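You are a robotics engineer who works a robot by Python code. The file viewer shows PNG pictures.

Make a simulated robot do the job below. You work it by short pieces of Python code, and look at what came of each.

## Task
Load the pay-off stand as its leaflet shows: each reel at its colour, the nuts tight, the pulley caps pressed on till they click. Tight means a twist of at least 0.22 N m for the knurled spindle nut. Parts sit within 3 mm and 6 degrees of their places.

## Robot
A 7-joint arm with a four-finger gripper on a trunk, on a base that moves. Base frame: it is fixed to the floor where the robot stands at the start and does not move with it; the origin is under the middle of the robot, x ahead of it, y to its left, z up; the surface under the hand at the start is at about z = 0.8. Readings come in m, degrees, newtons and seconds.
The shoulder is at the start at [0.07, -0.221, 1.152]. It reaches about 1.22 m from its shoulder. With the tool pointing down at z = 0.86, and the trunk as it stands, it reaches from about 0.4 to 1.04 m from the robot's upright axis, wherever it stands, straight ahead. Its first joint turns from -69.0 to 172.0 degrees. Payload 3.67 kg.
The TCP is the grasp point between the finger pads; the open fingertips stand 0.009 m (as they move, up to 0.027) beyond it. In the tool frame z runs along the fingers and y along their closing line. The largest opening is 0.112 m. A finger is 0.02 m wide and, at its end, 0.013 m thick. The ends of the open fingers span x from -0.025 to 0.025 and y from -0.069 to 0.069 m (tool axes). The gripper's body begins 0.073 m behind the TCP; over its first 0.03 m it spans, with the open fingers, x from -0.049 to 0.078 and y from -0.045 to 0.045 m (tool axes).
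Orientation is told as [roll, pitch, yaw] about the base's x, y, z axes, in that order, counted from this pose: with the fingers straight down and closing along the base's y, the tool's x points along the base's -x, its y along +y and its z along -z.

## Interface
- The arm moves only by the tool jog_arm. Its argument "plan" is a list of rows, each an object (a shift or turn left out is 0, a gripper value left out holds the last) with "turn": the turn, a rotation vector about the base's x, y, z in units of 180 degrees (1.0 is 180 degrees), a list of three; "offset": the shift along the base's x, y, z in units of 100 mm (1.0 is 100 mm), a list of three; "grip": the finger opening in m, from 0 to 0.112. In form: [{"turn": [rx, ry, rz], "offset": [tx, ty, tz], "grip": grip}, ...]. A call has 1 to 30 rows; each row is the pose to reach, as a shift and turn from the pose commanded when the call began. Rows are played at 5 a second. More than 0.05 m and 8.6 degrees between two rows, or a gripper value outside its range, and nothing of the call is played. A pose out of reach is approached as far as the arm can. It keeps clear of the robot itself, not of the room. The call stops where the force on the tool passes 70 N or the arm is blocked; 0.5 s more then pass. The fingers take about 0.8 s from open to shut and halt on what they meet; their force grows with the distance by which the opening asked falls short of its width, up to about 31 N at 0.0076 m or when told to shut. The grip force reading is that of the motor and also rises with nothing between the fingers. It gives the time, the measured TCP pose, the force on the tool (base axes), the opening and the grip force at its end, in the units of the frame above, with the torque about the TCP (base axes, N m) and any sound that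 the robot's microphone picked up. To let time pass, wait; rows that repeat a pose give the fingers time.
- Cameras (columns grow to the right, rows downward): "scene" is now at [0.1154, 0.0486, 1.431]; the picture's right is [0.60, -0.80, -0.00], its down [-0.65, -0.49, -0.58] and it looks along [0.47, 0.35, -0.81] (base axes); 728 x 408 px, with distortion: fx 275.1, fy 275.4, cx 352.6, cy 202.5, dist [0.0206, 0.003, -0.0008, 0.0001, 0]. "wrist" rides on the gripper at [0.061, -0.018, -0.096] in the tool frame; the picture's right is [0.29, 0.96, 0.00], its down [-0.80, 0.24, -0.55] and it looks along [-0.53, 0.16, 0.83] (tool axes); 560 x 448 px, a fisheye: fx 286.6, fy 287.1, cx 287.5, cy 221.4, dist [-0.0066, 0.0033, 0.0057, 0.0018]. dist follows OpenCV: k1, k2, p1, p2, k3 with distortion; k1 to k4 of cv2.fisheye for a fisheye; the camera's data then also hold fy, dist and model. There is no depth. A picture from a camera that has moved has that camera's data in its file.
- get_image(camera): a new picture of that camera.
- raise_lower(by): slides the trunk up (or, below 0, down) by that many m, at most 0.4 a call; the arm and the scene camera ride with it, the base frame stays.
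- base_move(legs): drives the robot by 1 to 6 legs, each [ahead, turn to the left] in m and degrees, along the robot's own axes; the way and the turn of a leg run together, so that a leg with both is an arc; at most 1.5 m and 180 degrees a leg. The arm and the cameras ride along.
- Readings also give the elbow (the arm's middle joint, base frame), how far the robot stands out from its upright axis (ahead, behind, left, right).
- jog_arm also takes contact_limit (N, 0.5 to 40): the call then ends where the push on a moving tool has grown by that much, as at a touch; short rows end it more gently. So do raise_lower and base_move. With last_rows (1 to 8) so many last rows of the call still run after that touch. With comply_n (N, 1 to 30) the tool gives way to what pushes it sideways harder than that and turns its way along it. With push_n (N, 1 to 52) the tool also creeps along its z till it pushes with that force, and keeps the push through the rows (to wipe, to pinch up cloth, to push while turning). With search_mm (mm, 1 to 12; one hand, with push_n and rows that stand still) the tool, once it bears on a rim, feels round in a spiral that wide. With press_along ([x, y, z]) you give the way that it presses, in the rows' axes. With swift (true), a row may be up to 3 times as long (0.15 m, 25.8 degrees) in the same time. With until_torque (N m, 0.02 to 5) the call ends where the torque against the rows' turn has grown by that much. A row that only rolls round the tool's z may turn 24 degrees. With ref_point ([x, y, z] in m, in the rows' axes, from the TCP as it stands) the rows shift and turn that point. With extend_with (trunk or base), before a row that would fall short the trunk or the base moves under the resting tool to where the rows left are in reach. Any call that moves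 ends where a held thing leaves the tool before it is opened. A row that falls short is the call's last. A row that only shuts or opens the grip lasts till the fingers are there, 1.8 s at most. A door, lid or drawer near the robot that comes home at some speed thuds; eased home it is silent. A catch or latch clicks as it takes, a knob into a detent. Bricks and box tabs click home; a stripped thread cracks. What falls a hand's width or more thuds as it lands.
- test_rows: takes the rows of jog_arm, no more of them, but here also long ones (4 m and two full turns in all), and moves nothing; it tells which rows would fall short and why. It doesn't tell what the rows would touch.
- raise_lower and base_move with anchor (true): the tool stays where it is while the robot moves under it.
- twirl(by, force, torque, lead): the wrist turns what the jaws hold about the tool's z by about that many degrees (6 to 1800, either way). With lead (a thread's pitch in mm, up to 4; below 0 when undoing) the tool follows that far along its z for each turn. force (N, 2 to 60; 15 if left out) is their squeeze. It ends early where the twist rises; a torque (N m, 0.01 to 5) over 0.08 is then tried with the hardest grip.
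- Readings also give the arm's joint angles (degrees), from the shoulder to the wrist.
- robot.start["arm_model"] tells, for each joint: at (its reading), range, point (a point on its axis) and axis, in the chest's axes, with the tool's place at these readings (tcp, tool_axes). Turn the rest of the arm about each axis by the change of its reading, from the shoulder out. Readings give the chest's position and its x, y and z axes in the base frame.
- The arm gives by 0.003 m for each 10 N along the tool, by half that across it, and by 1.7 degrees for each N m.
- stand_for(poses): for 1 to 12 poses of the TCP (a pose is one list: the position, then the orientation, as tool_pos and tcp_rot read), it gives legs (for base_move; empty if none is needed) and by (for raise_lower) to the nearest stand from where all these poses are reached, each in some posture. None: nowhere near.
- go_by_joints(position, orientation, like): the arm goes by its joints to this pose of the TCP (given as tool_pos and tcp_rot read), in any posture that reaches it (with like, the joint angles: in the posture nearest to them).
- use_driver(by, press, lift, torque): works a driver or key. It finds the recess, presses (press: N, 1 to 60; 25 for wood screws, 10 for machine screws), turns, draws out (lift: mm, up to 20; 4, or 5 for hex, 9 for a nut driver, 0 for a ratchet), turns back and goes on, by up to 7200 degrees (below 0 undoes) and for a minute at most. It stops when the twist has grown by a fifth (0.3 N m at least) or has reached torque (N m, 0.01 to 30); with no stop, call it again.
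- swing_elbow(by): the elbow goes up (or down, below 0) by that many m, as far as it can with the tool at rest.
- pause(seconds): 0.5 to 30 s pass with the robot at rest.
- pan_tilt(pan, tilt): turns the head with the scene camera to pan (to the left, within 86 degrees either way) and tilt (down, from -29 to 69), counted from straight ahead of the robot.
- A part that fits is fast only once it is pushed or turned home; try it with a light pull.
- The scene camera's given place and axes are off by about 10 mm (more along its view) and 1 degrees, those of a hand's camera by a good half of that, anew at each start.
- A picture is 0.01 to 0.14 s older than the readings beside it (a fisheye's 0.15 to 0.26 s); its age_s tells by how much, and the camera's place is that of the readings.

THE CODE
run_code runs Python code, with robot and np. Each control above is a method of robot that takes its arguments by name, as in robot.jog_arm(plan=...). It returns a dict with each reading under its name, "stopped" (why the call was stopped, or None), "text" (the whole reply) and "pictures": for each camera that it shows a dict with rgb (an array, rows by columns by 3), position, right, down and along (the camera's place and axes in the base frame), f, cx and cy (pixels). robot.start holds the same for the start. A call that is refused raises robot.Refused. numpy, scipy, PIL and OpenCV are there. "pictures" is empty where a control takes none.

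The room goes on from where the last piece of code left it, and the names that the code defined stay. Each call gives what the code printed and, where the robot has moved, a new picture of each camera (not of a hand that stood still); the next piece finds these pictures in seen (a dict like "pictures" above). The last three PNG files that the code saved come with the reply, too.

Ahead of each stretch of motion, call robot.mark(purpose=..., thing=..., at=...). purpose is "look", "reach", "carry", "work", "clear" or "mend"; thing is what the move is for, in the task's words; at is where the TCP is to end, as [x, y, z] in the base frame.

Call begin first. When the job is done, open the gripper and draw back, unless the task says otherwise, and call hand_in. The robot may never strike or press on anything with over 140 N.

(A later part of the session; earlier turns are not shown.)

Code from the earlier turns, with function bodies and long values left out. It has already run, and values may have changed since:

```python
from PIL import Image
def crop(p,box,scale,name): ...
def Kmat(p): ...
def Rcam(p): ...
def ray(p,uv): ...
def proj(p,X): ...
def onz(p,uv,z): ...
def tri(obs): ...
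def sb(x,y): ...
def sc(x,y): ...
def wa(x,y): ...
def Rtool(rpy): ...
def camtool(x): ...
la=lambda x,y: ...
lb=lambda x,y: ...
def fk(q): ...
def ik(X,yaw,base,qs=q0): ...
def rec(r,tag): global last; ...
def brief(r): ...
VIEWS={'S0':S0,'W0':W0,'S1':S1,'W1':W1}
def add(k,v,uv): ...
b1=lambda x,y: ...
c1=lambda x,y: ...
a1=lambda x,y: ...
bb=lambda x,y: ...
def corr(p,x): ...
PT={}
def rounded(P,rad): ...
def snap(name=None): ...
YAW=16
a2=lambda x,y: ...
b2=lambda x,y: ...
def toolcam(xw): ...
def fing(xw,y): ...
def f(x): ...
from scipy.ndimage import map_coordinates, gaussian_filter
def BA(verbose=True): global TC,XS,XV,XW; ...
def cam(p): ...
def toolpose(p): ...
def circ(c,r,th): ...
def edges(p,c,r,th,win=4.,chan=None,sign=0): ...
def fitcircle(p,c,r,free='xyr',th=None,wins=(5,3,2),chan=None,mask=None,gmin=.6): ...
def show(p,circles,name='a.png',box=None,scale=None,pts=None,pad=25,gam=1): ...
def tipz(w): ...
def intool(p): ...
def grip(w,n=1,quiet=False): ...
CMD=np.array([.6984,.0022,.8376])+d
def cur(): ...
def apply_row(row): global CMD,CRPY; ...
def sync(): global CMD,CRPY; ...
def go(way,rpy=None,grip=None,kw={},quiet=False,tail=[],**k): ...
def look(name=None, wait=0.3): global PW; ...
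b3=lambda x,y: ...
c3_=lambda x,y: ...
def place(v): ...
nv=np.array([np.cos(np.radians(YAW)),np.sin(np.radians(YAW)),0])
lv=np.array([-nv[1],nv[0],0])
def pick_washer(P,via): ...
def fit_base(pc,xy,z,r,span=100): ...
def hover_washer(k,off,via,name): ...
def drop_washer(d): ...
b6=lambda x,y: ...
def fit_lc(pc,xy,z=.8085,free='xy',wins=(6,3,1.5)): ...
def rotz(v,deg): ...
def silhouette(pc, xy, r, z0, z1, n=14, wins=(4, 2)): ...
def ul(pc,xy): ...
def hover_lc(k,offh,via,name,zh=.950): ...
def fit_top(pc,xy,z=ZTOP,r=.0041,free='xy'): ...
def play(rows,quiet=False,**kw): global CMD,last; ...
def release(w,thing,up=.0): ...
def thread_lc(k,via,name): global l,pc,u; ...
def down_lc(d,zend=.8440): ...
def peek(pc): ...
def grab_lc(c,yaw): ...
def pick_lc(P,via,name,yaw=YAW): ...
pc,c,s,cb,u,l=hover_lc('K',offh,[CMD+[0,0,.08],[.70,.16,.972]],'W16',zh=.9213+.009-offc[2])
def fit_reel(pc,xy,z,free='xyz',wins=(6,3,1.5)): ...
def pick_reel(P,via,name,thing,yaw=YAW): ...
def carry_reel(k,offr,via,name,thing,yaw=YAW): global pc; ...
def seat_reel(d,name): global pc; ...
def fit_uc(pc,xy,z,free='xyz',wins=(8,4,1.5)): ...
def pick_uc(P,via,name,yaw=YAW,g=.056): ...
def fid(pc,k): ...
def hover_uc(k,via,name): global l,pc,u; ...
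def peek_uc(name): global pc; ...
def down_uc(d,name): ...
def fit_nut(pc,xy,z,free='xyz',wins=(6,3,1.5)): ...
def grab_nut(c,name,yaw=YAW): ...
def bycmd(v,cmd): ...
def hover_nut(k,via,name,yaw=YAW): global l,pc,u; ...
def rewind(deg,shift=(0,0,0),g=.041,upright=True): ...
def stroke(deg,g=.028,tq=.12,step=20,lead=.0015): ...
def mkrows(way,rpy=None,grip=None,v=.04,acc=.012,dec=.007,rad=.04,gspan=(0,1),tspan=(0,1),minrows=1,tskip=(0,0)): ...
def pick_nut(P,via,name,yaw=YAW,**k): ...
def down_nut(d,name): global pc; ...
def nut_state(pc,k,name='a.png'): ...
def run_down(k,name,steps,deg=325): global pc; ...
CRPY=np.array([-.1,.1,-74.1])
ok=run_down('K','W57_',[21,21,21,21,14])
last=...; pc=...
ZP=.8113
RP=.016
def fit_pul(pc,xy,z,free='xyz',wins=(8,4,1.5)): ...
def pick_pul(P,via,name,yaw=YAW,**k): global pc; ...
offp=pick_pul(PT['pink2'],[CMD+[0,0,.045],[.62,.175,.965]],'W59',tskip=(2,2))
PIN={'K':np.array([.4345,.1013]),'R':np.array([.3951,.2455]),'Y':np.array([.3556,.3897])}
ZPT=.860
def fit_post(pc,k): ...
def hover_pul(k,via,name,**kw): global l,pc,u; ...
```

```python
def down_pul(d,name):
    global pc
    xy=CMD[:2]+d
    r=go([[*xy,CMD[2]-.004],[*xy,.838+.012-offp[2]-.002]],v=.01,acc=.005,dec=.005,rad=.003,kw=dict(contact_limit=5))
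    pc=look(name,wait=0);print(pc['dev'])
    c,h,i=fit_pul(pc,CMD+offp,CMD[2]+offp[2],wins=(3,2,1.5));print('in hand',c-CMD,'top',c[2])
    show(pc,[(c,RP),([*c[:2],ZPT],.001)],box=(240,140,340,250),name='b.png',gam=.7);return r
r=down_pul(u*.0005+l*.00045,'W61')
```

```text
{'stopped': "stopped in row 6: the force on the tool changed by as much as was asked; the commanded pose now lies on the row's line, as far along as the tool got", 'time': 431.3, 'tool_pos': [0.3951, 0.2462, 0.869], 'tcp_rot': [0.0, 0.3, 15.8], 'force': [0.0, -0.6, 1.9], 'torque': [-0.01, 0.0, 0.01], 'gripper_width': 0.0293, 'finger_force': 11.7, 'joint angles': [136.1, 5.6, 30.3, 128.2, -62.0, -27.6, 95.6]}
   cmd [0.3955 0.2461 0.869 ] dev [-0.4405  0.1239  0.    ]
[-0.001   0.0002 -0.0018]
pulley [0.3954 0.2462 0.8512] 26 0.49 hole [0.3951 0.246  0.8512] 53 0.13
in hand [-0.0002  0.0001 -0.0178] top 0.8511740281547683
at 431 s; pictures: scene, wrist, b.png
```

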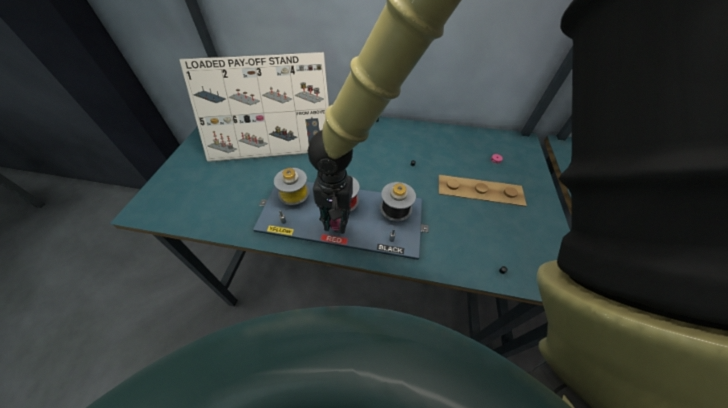

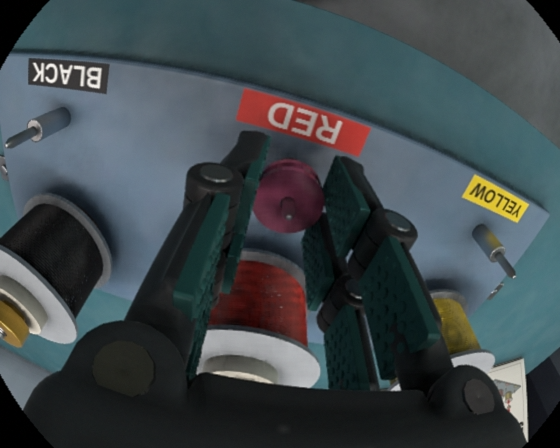

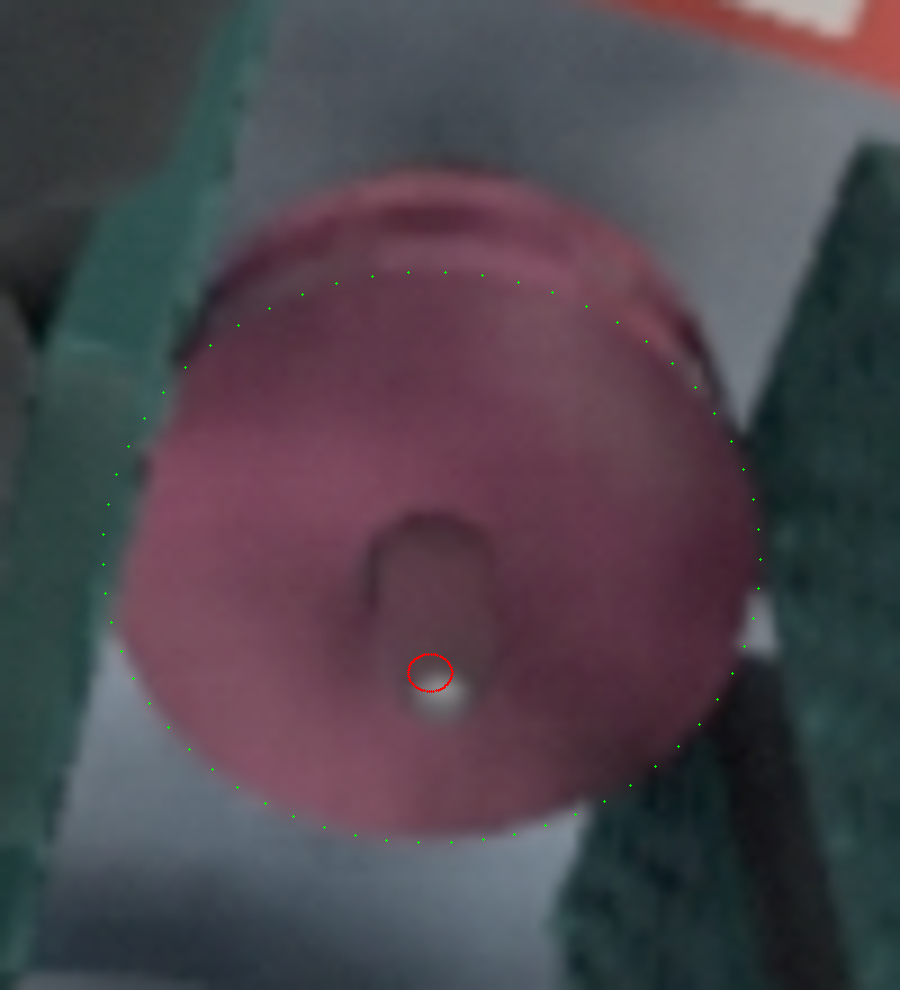

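```python
release(.044,'pulley')
offp=pick_pul(PT['pink3'],[CMD+[0,0,.095],[.50,.265,.968],[.70,.315,.955]],'W62',yaw=33,tskip=(3,2))
```

```text
{'stopped': None, 'time': 436.0, 'tool_pos': [0.7976, 0.3773, 0.8611], 'tcp_rot': [0.0, 0.2, 32.8], 'force': [0.3, 0.4, 0.4], 'torque': [-0.02, 0.01, 0.01], 'gripper_width': 0.0442, 'finger_force': 0.0, 'joint angles': [108.9, 15.7, 40.8, 66.2, -51.0, -61.7, 31.9]}
   cmd [0.7982 0.3787 0.86  ] dev [-0.604  -1.3711  1.1   ]
[-0.0006 -0.0007  0.0003] [ 0.0711  0.2562 32.9521]
pulley [0.7992 0.3813 0.8102] 87 0.11 hole [0.7991 0.3813 0.8102] 90 0.1
{'stopped': None, 'time': 438.3, 'tool_pos': [0.7985, 0.3808, 0.8293], 'tcp_rot': [0.1, 0.2, 32.8], 'force': [-1.4, -0.2, 1.0], 'torque': [0.04, 0.02, 0.01], 'gripper_width': 0.029, 'finger_force': 12.1, 'joint angles': [106.7, 14.8, 40.0, 64.9, -50.8, -59.9, 31.5]}
   cmd [0.7992 0.3813 0.8286] dev [-0.7399 -0.4937  0.7476]
pulley [0.7991 0.3813 0.8101] 79 0.13 hole [0.7991 0.3813 0.8101] 78 0.19
in hand [-0.0001 -0.     -0.0184] [-0.0001 -0.     -0.0184]
at 438 s; pictures: scene, wrist, b.png, a.png
```

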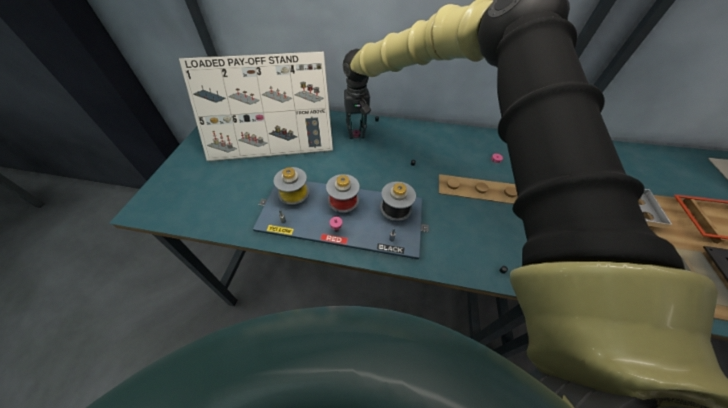

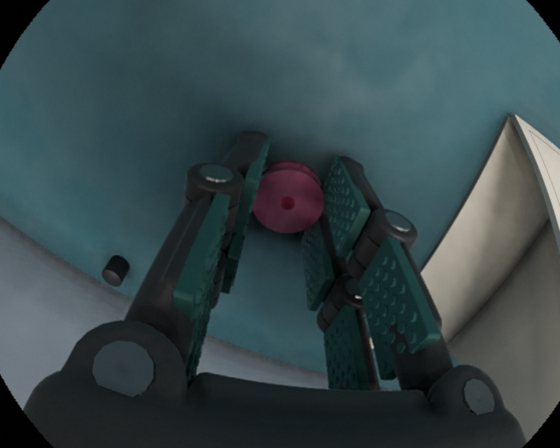

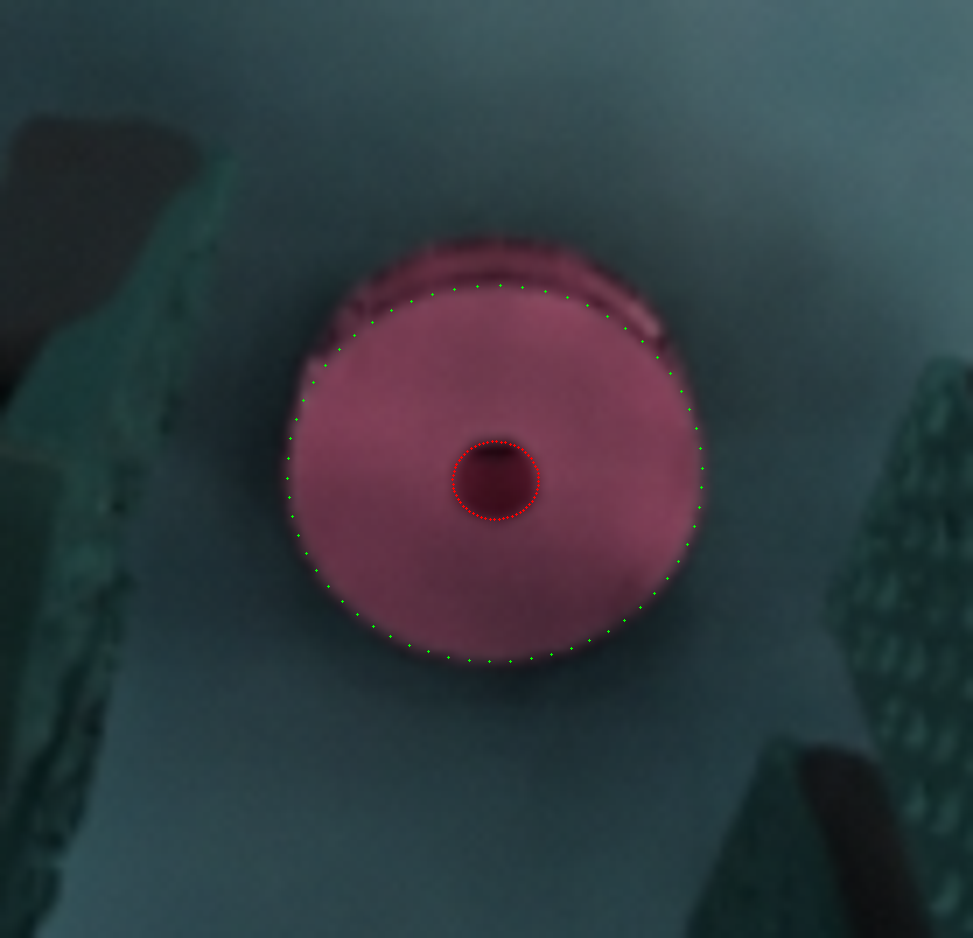

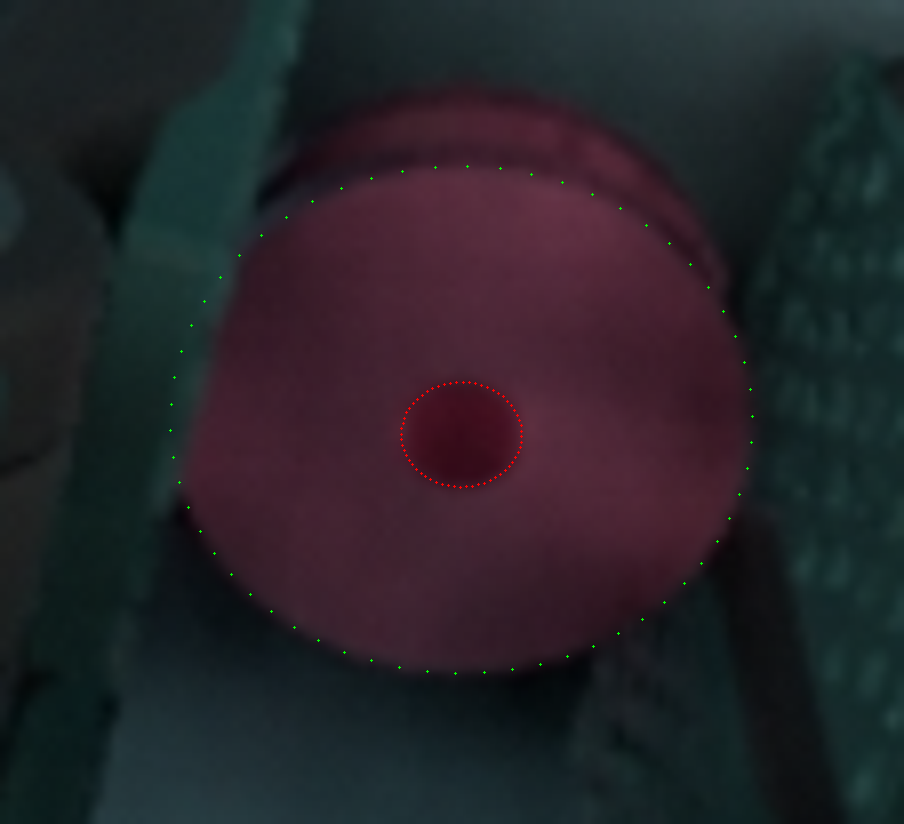

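```python
CRPY=CRPY+[0,.2,0]
h,s,cs,cb=hover_pul('Y',[CMD+[0,0,.07],[.69,.31,.968],[.42,.375,.968]],'W63',tskip=(5,3))
rg=.5*((cs-h)[:2]@u+(cb-h)[:2]@u);lat=.5*((s-h[:2])@l+(cs-h)[:2]@l)
assert np.hypot(rg,lat)<.003
r=down_pul((u*rg+l*lat)*.8,'W64')
```

```text
{'stopped': None, 'time': 442.6, 'tool_pos': [0.3522, 0.3881, 0.9044], 'tcp_rot': [-0.1, -0.3, 15.9], 'force': [0.0, -0.2, -0.2], 'torque': [-0.01, -0.03, -0.01], 'gripper_width': 0.029, 'finger_force': 12.1, 'joint angles': [133.8, -2.5, 41.3, 114.1, -48.9, -37.3, 91.8]}
   cmd [0.3557 0.3897 0.903 ] dev [-3.4927 -1.6066  1.4   ]
[-0.0028 -0.0004 -0.0006] [ 0.1565 -0.2028 15.955 ]
hole in hand [ 0.0001  0.0001 -0.0184]
post sil [0.3552 0.3904] 0.0066 shoulder [0.3573 0.3915 0.838 ] 20 0.12 foot [0.3572 0.3915 0.8098] 28 0.22
lat 0.8801317623547098 shoulder range/lat 2.1493322575073432 0.6531073249617173 foot 2.0652019114820304 0.7085543037331181
{'stopped': "stopped in row 6: the force on the tool changed by as much as was asked; the commanded pose now lies on the row's line, as far along as the tool got", 'time': 444.9, 'tool_pos': [0.3556, 0.3898, 0.8692], 'tcp_rot': [-0.1, -0.3, 15.9], 'force': [0.1, -0.4, 1.8], 'torque': [0.02, 0.02, -0.01], 'gripper_width': 0.029, 'finger_force': 11.9, 'joint angles': [131.2, -4.4, 39.3, 113.5, -51.0, -34.5, 93.3]}
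   cmd [0.3568 0.3911 0.8692] dev [-1.1905 -1.3254  0.    ]
[0.     0.0005 0.0001]
pulley [0.3571 0.3914 0.8506] 43 0.34 hole [0.3569 0.3911 0.8506] 48 0.14
in hand [ 0.0003  0.0002 -0.0186] top 0.8506064776068549
at 445 s; pictures: scene, wrist, a.png, b.png
```

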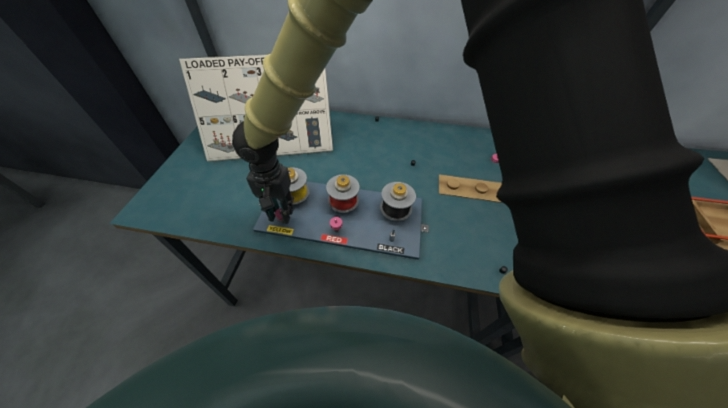

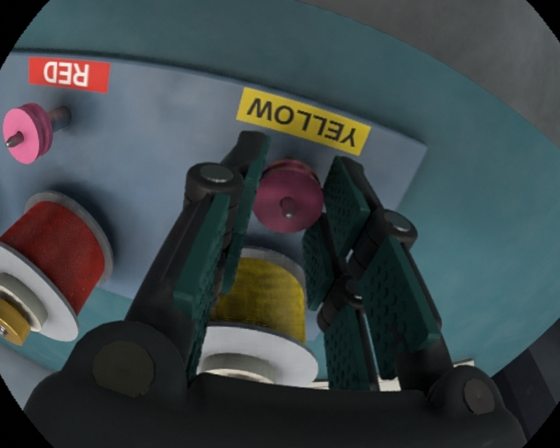

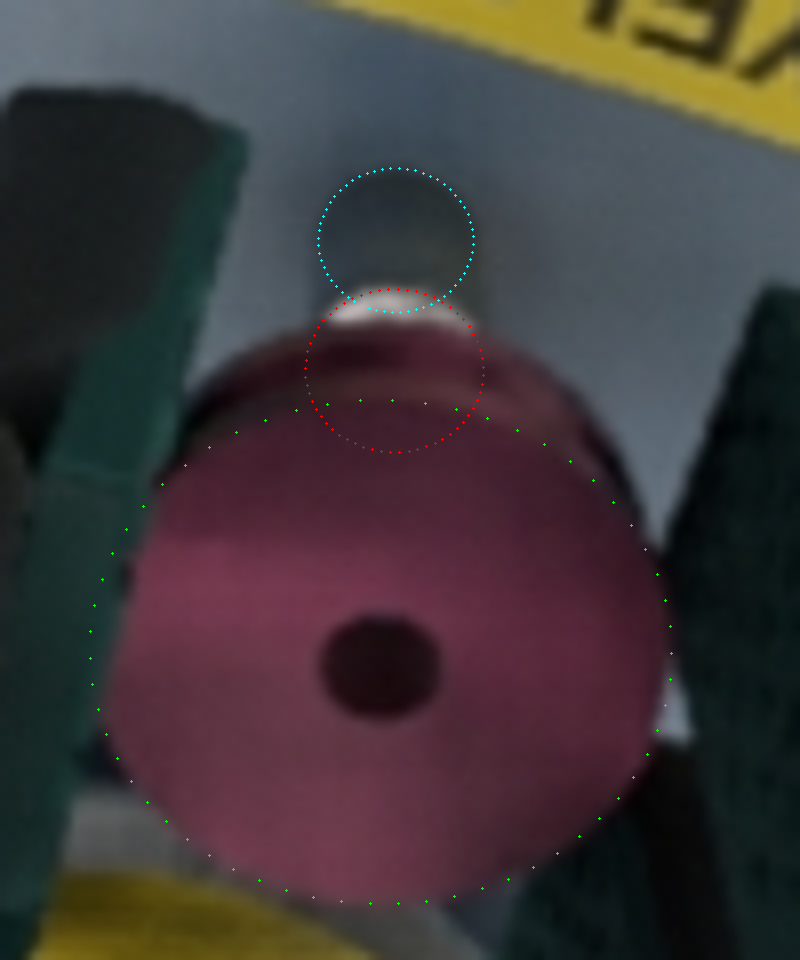

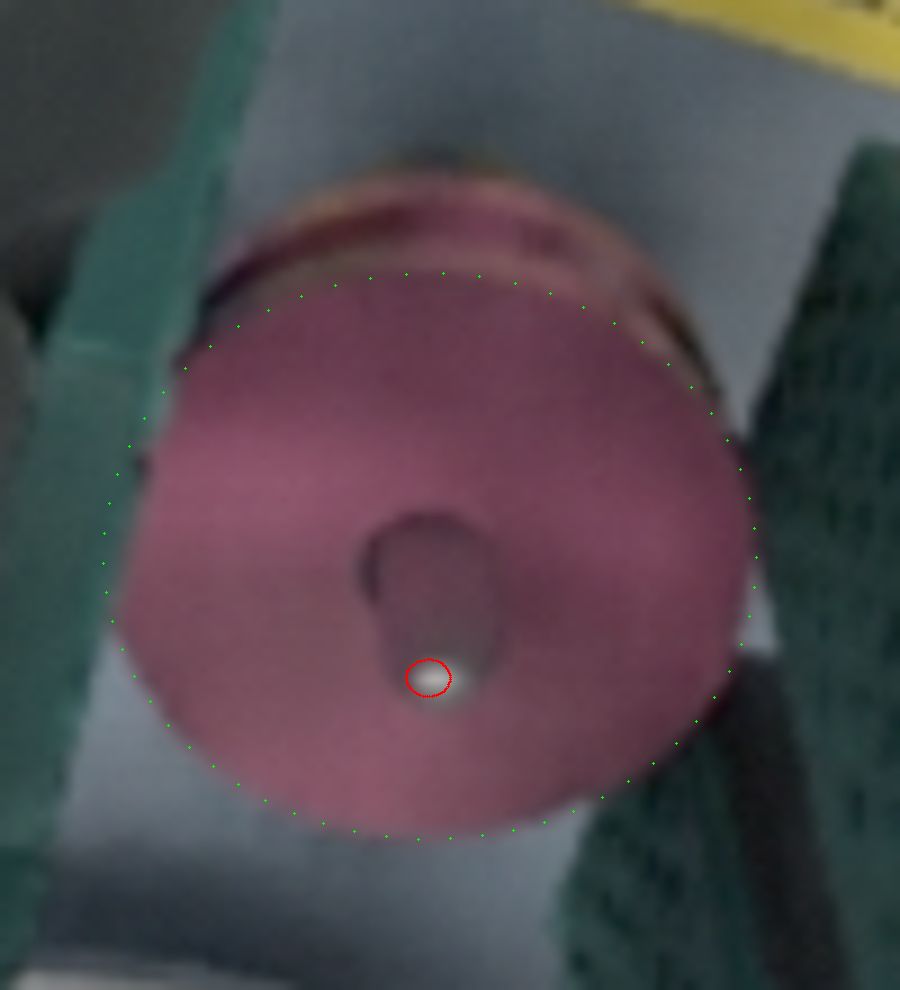

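```python
release(.044,'pulley')
offp=pick_pul(PT['pink1'],[CMD+[0,0,.10],[.55,.21,.97]],'W65',v=.046)
print(last['elbow'])
```

```text
{'stopped': None, 'time': 450.6, 'tool_pos': [0.8882, -0.1012, 0.859], 'tcp_rot': [-0.1, -0.3, 15.9], 'force': [0.0, 1.0, 0.1], 'torque': [0.02, 0.0, 0.03], 'gripper_width': 0.0444, 'finger_force': 0.0, 'joint angles': [129.1, 51.6, 17.7, 86.5, -59.0, -55.5, 26.7]}
   cmd [ 0.8868 -0.1008  0.86  ] dev [ 1.3585 -0.4497 -1.    ]
[ 0.0008 -0.0005 -0.0013] [-0.0507 -0.1473 15.9419]
pulley [ 0.8855 -0.1001  0.8115] 88 0.09 hole [ 0.8854 -0.1001  0.8115] 90 0.07
{'stopped': None, 'time': 452.8, 'tool_pos': [0.8856, -0.1002, 0.8297], 'tcp_rot': [0.1, 0.1, 15.8], 'force': [-0.3, 0.4, 0.2], 'torque': [0.0, -0.02, 0.0], 'gripper_width': 0.0292, 'finger_force': 12.0, 'joint angles': [126.4, 51.1, 17.5, 86.2, -58.7, -52.8, 26.7]}
   cmd [ 0.8855 -0.1001  0.8295] dev [ 0.0686 -0.0675  0.2398]
pulley [ 0.8852 -0.1002  0.8115] 78 0.12 hole [ 0.8852 -0.1003  0.8115] 90 0.15
in hand [-0.0003 -0.     -0.018 ] [-0.0003 -0.0002 -0.018 ]
[0.5721, -0.3468, 1.3258]
at 453 s; pictures: scene, wrist, b.png, a.png
```

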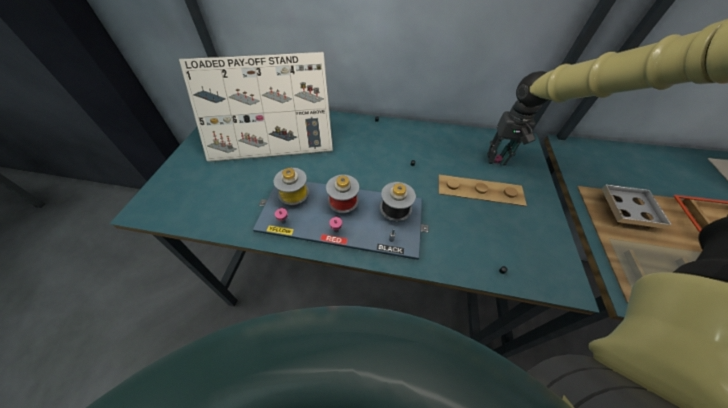

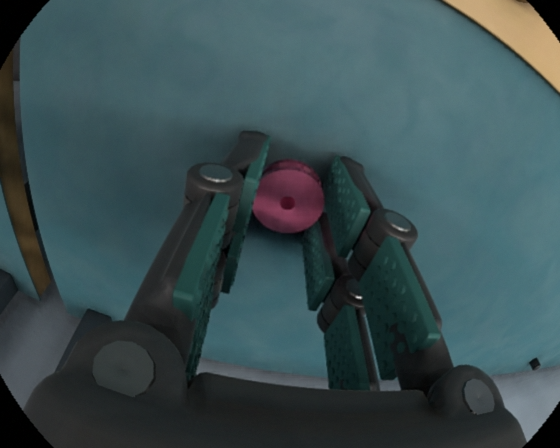

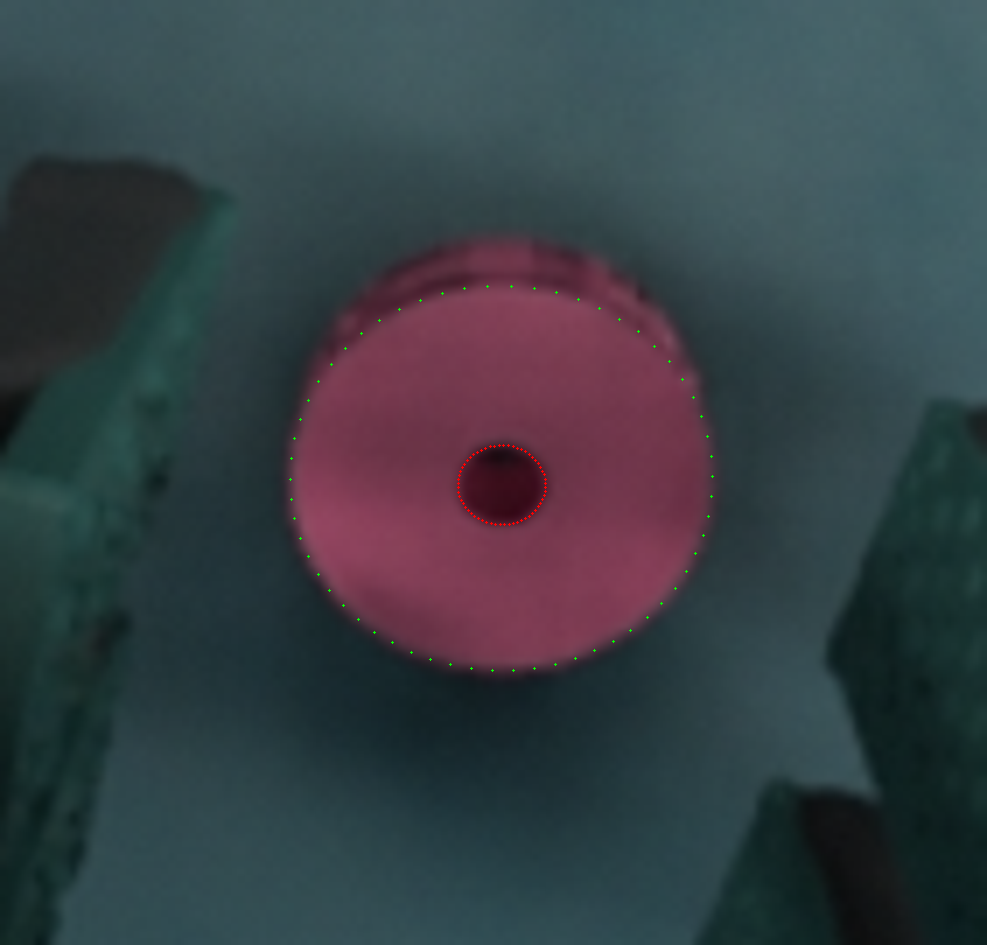

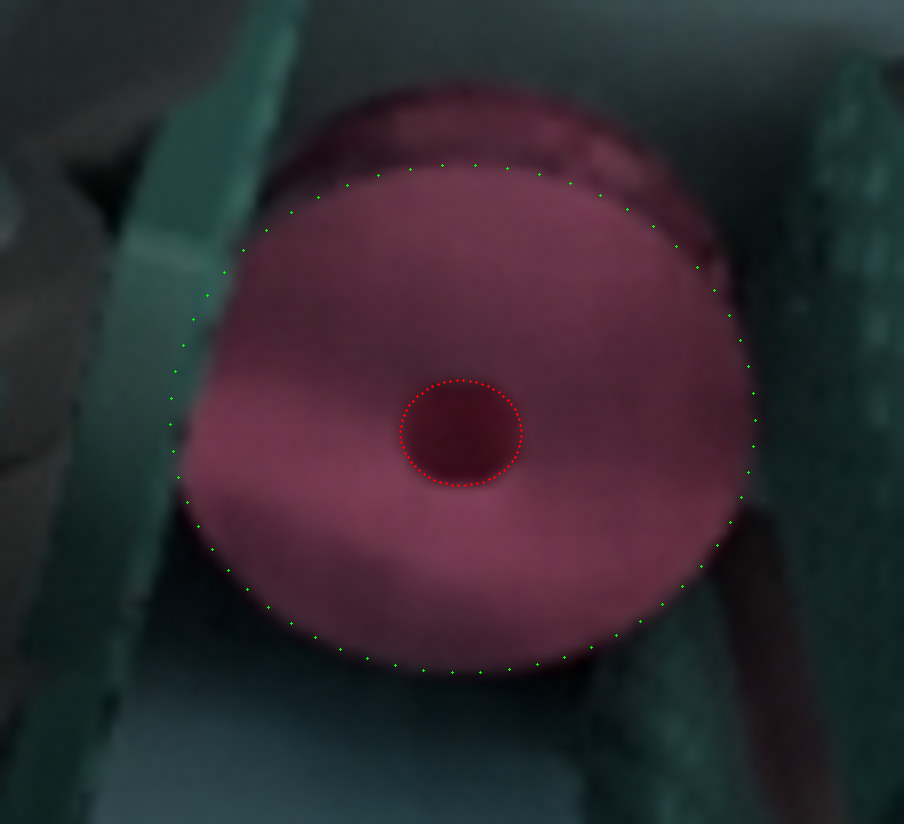

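```python
via=[CMD+[0,0,.07],[.55,.035,.965]]
print(robot.test_rows(plan=mkrows(via+[[*PIN['K'],.955],[*PIN['K'],.868]],YAW))['text'])
h,s,cs,cb=hover_pul('K',via,'W66')
rg=.5*((cs-h)[:2]@u+(cb-h)[:2]@u);lat=.5*((s-h[:2])@l+(cs-h)[:2]@l)
assert np.hypot(rg,lat)<.003
r=down_pul((u*rg+l*lat)*.8,'W67');print(last['elbow'])
```

```text
every row is in reach
{'stopped': None, 'time': 457.1, 'tool_pos': [0.4345, 0.1004, 0.903], 'tcp_rot': [-0.1, 0.0, 15.9], 'force': [-0.6, 0.7, -1.1], 'torque': [-0.03, 0.05, 0.0], 'gripper_width': 0.0292, 'finger_force': 11.4, 'joint angles': [143.7, 24.0, 21.4, 139.2, -73.5, -33.0, 92.1]}
   cmd [0.4348 0.1013 0.903 ] dev [-0.3215 -0.949  -0.    ]
[-0.0008 -0.0018 -0.0015] [-0.052   0.1499 15.9489]
hole in hand [-0.0003 -0.0002 -0.018 ]
post sil [0.4343 0.1016] 0.0067 shoulder [0.4347 0.1019 0.838 ] 28 0.11 foot [0.4346 0.1016 0.8098] 25 0.19
lat 0.4984480361817663 shoulder range/lat 0.5781370380509315 0.5400755237040613 foot 0.3161552610811406 0.3619471935614507
{'stopped': "stopped in row 6: the force on the tool changed by as much as was asked; the commanded pose now lies on the row's line, as far along as the tool got", 'time': 459.4, 'tool_pos': [0.4349, 0.0993, 0.8697], 'tcp_rot': [0.0, 0.1, 15.9], 'force': [-1.0, 0.6, 1.6], 'torque': [-0.02, 0.02, -0.02], 'gripper_width': 0.0292, 'finger_force': 11.9, 'joint angles': [140.1, 21.1, 19.5, 138.7, -79.5, -28.9, 97.4]}
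   cmd [0.4349 0.1019 0.8697] dev [-0.0069 -2.5905  0.    ]
[-0.0017 -0.0011 -0.001 ]
pulley [0.435  0.1023 0.8505] 43 0.22 hole [0.435  0.1021 0.8505] 43 0.21
in hand [ 0.0001  0.0004 -0.0192] top 0.8504894822792554
[0.4956, -0.1298, 1.5087]
at 459 s; pictures: scene, wrist, a.png, b.png
```

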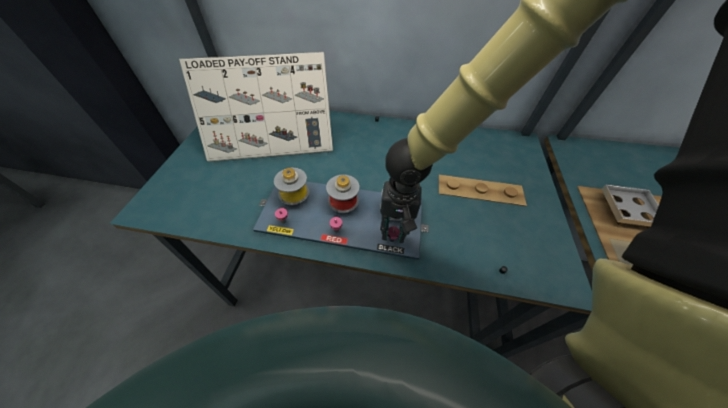

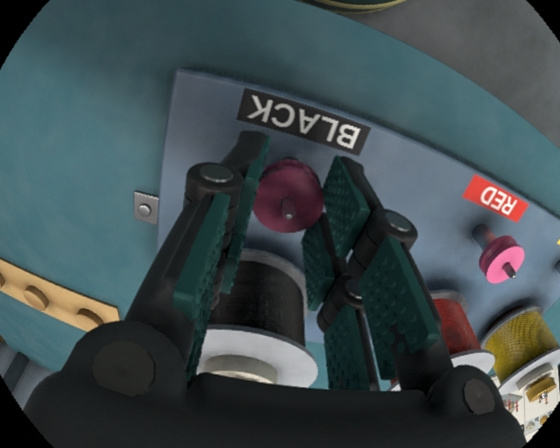

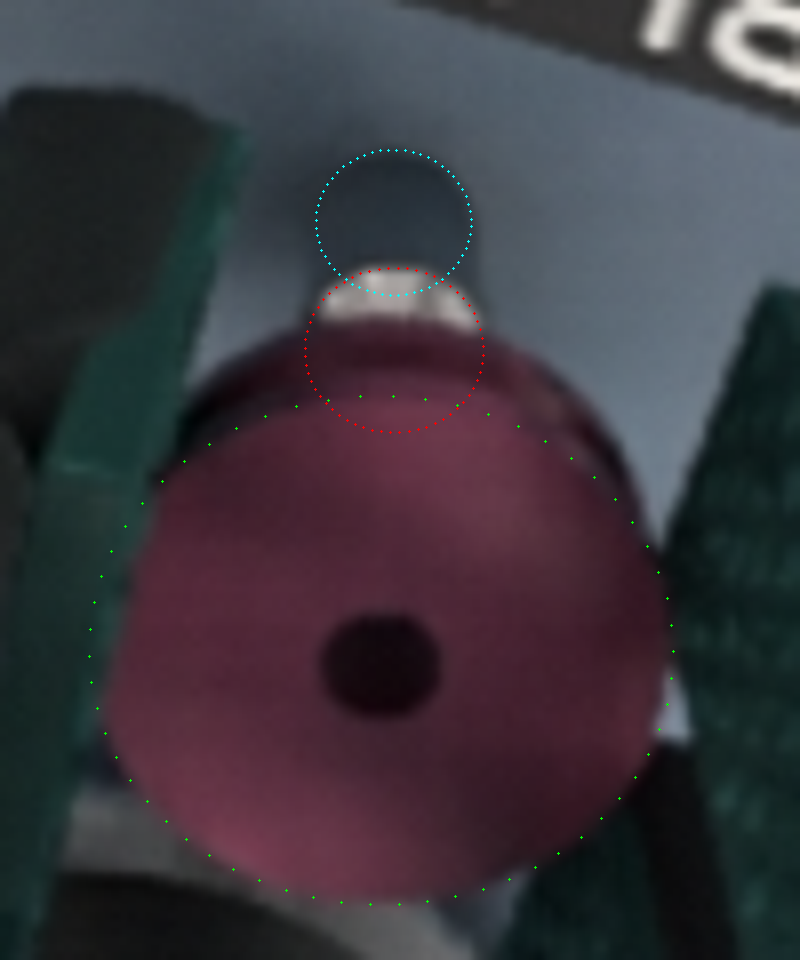

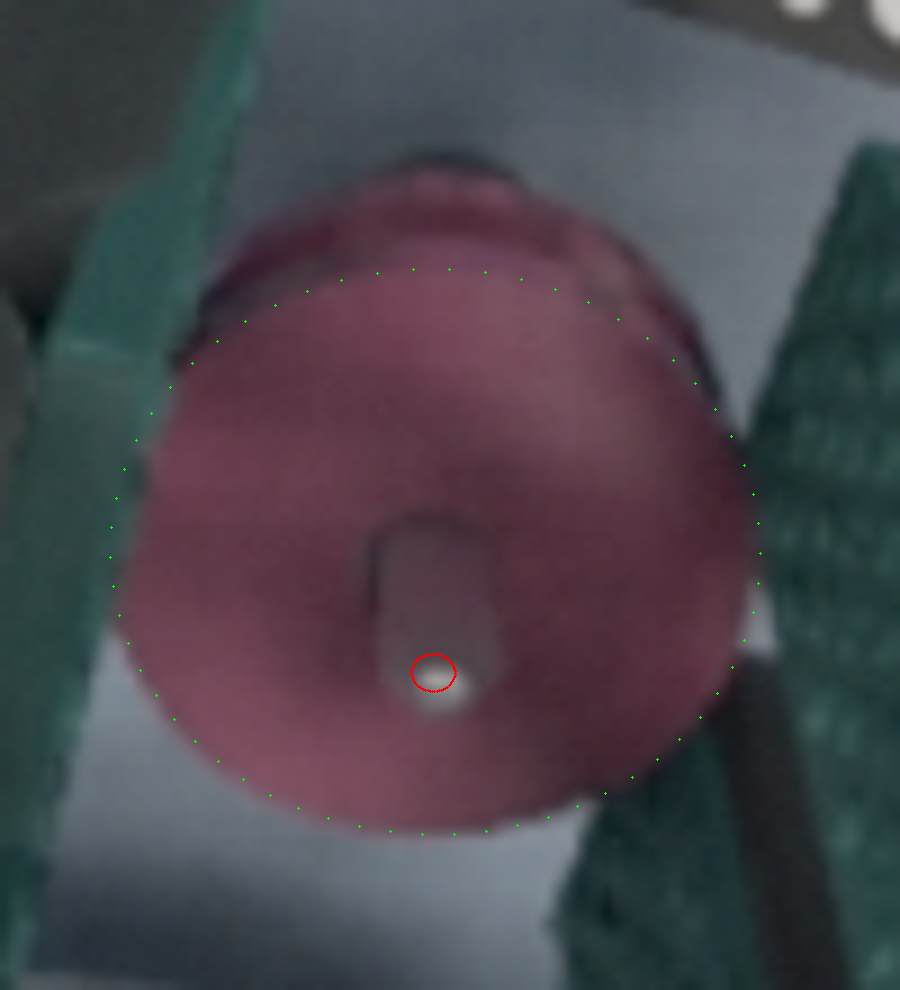

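```python
for X in ([.478,-.174,.90],[.478,-.174,.83]):
    print(robot.test_rows(plan=[{'offset':[0,0,.6]},{'offset':((np.array([.478,-.174,.90])-CMD)*10).tolist()},{'offset':((np.array(X)-CMD)*10).tolist()}])['text'])
q=cam(VIEWS['W59g']);X=PT['cap1']
show(q,[([*X[:2],.799],.0065),([*X[:2],.811],.0065)],name='a.png',pad=8,gam=.5)
# wall by plane sweep between two close wrist views
qa,qb=cam(VIEWS['W46']),cam(VIEWS['W53'])
def sweep(qa,qb,lat,zz):
    L,Z=np.meshgrid(lat,zz);out=[]
    ga=np.log(np.asarray(qa['rgb']).astype(float).mean(2));gb=np.log(np.asarray(qb['rgb']).astype(float).mean(2))
    for n_ in np.arange(.995,1.10,.005):
        P=n_*nv+L.reshape(-1,1)*lv+Z.reshape(-1,1)*[0,0,1]
        ims=[]
        for q,g in((qa,ga),(qb,gb)):
            U=proj(q,P);a=map_coordinates(g,[U[:,1],U[:,0]],order=1).reshape(L.shape);ims.append(gaussian_filter(a,1.5)-gaussian_filter(a,8))
        out.append((round(n_,3),round(np.corrcoef(ims[0].ravel(),ims[1].ravel())[0,1],2)))
    return out
print(PT['nut2']@lv,PT['nut1']@lv,PT['cap2']@lv,PT['cap2']@nv)
ims=[]
for v in('W46','W53','W15','W11','W62g'):
    ims.append(np.asarray(VIEWS[v]['rgb'])[220:400])
Image.fromarray(np.vstack(ims)).resize((1120,1800)).save('b.png')
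```

```text
would fall short: row 2, 3 (row 2: joint 4 at its end (1 is at the shoulder); short by 0.192 m and 0.0 degrees; the last pose is in reach with the trunk moved by 0.1 m; with extend_with the robot looks for a place from which the rows are in reach)
would fall short: row 2, 3 (row 2: joint 4 at its end (1 is at the shoulder); short by 0.192 m and 0.0 degrees; the last pose is in reach with the trunk moved by 0.05 m; with extend_with the robot looks for a place from which the rows are in reach)
-0.12779108807148956 -0.26120418447572774 0.08119977357844861 0.9742597122479582
at 459 s; pictures: scene, wrist, a.png, b.png
```

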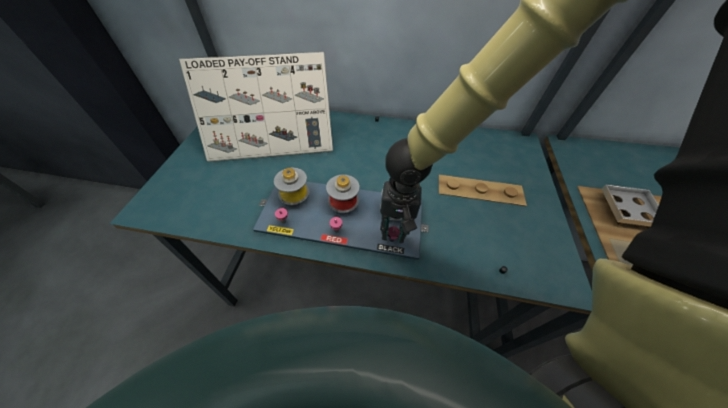

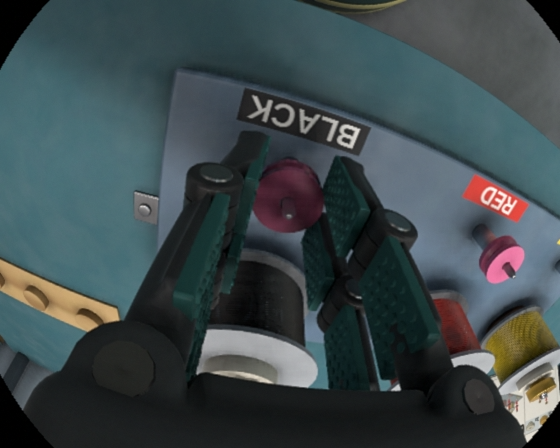

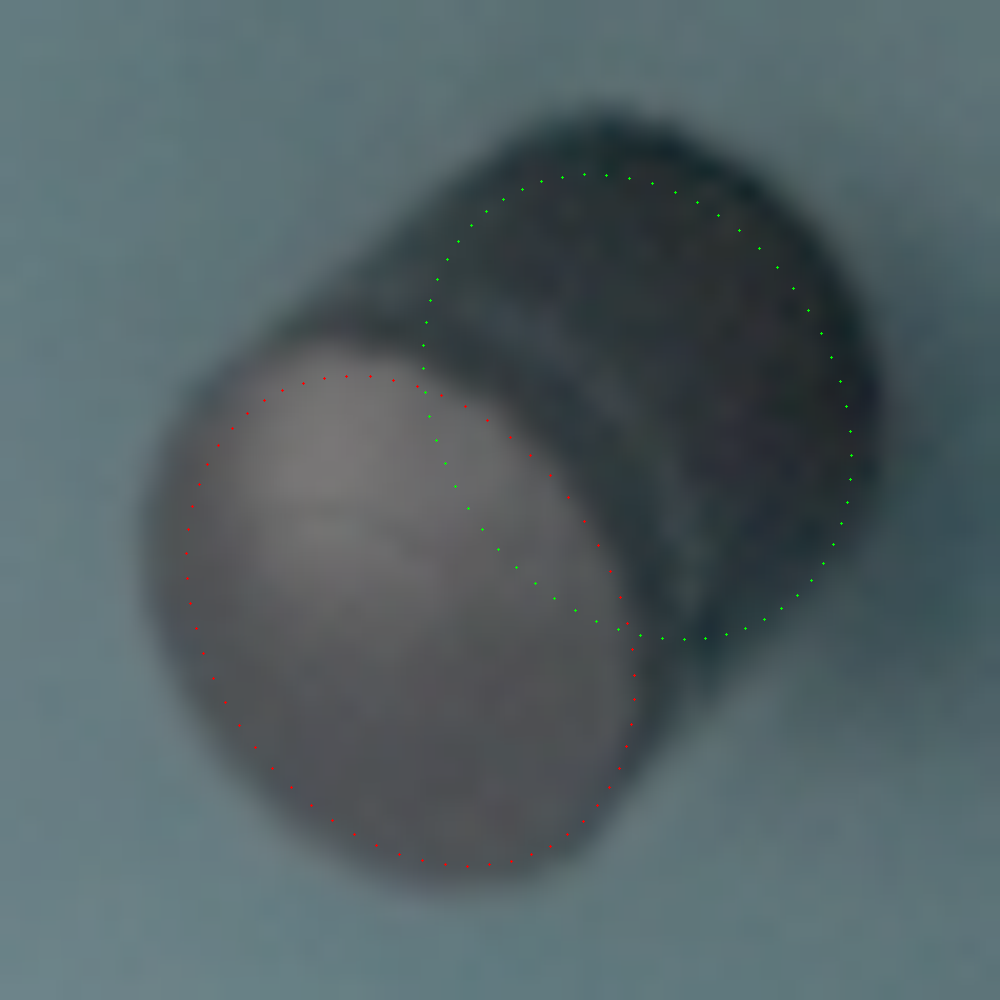

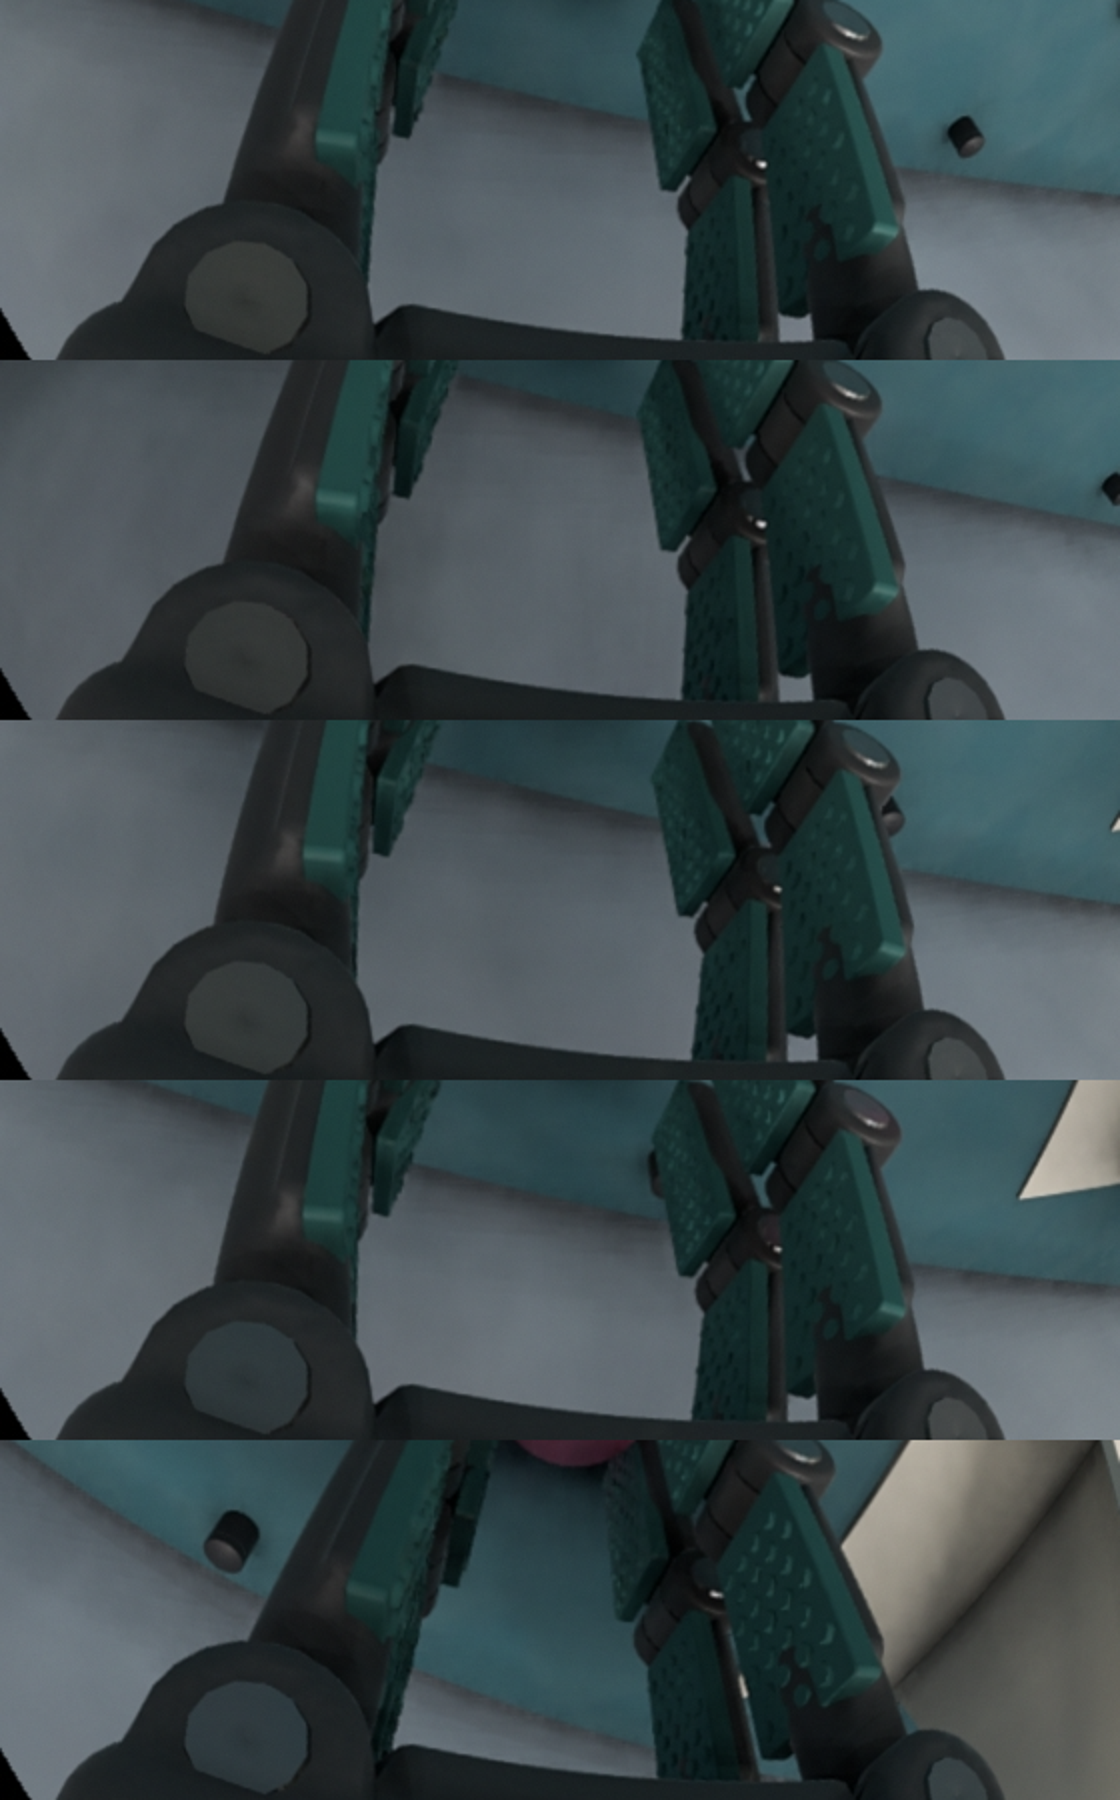

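```python
s=robot.get_image(camera='scene')['pictures']['scene']
crop(s,(0,0,728,408),2,'s.png')
print(list(VIEWS.keys()))
```

```text
['S0', 'W0', 'S1', 'W1', 'W2', 'W3', 'W4', 'W5', 'W6', 'W6b', 'W7', 'W8', 'W9', 'W10', 'W11', 'W12', 'W12b', 'W13', 'W14', 'W15', 'W16', 'W18', 'W19', 'W19g', 'W20', 'W21', 'W22', 'W22g', 'W23', 'W24', 'W25', 'W25g', 'W26', 'W27', 'W28', 'W28g', 'W29', 'W30', 'W31', 'W31g', 'W32', 'W33', 'W34', 'W34g', 'W35', 'W36', 'W37', 'W37g', 'W38', 'W39', 'W40', 'W41', 'W42', 'W43', 'W44', 'W45', 'W46', 'W46g', 'W47', 'W48', 'W49', 'W50_0', 'W50_1', 'W51_0', 'W51_1', 'W51_2', 'W52', 'W53', 'W53g', 'W54', 'W55', 'W56', 'W57_0', 'W57_1', 'W57_2', 'W57_3', 'W57_4', 'W58', 'W59', 'W59g', 'W60', 'W61', 'W62', 'W62g', 'W63', 'W64', 'W65', 'W65g', 'W66', 'W67']
at 459 s; pictures: s.png
```

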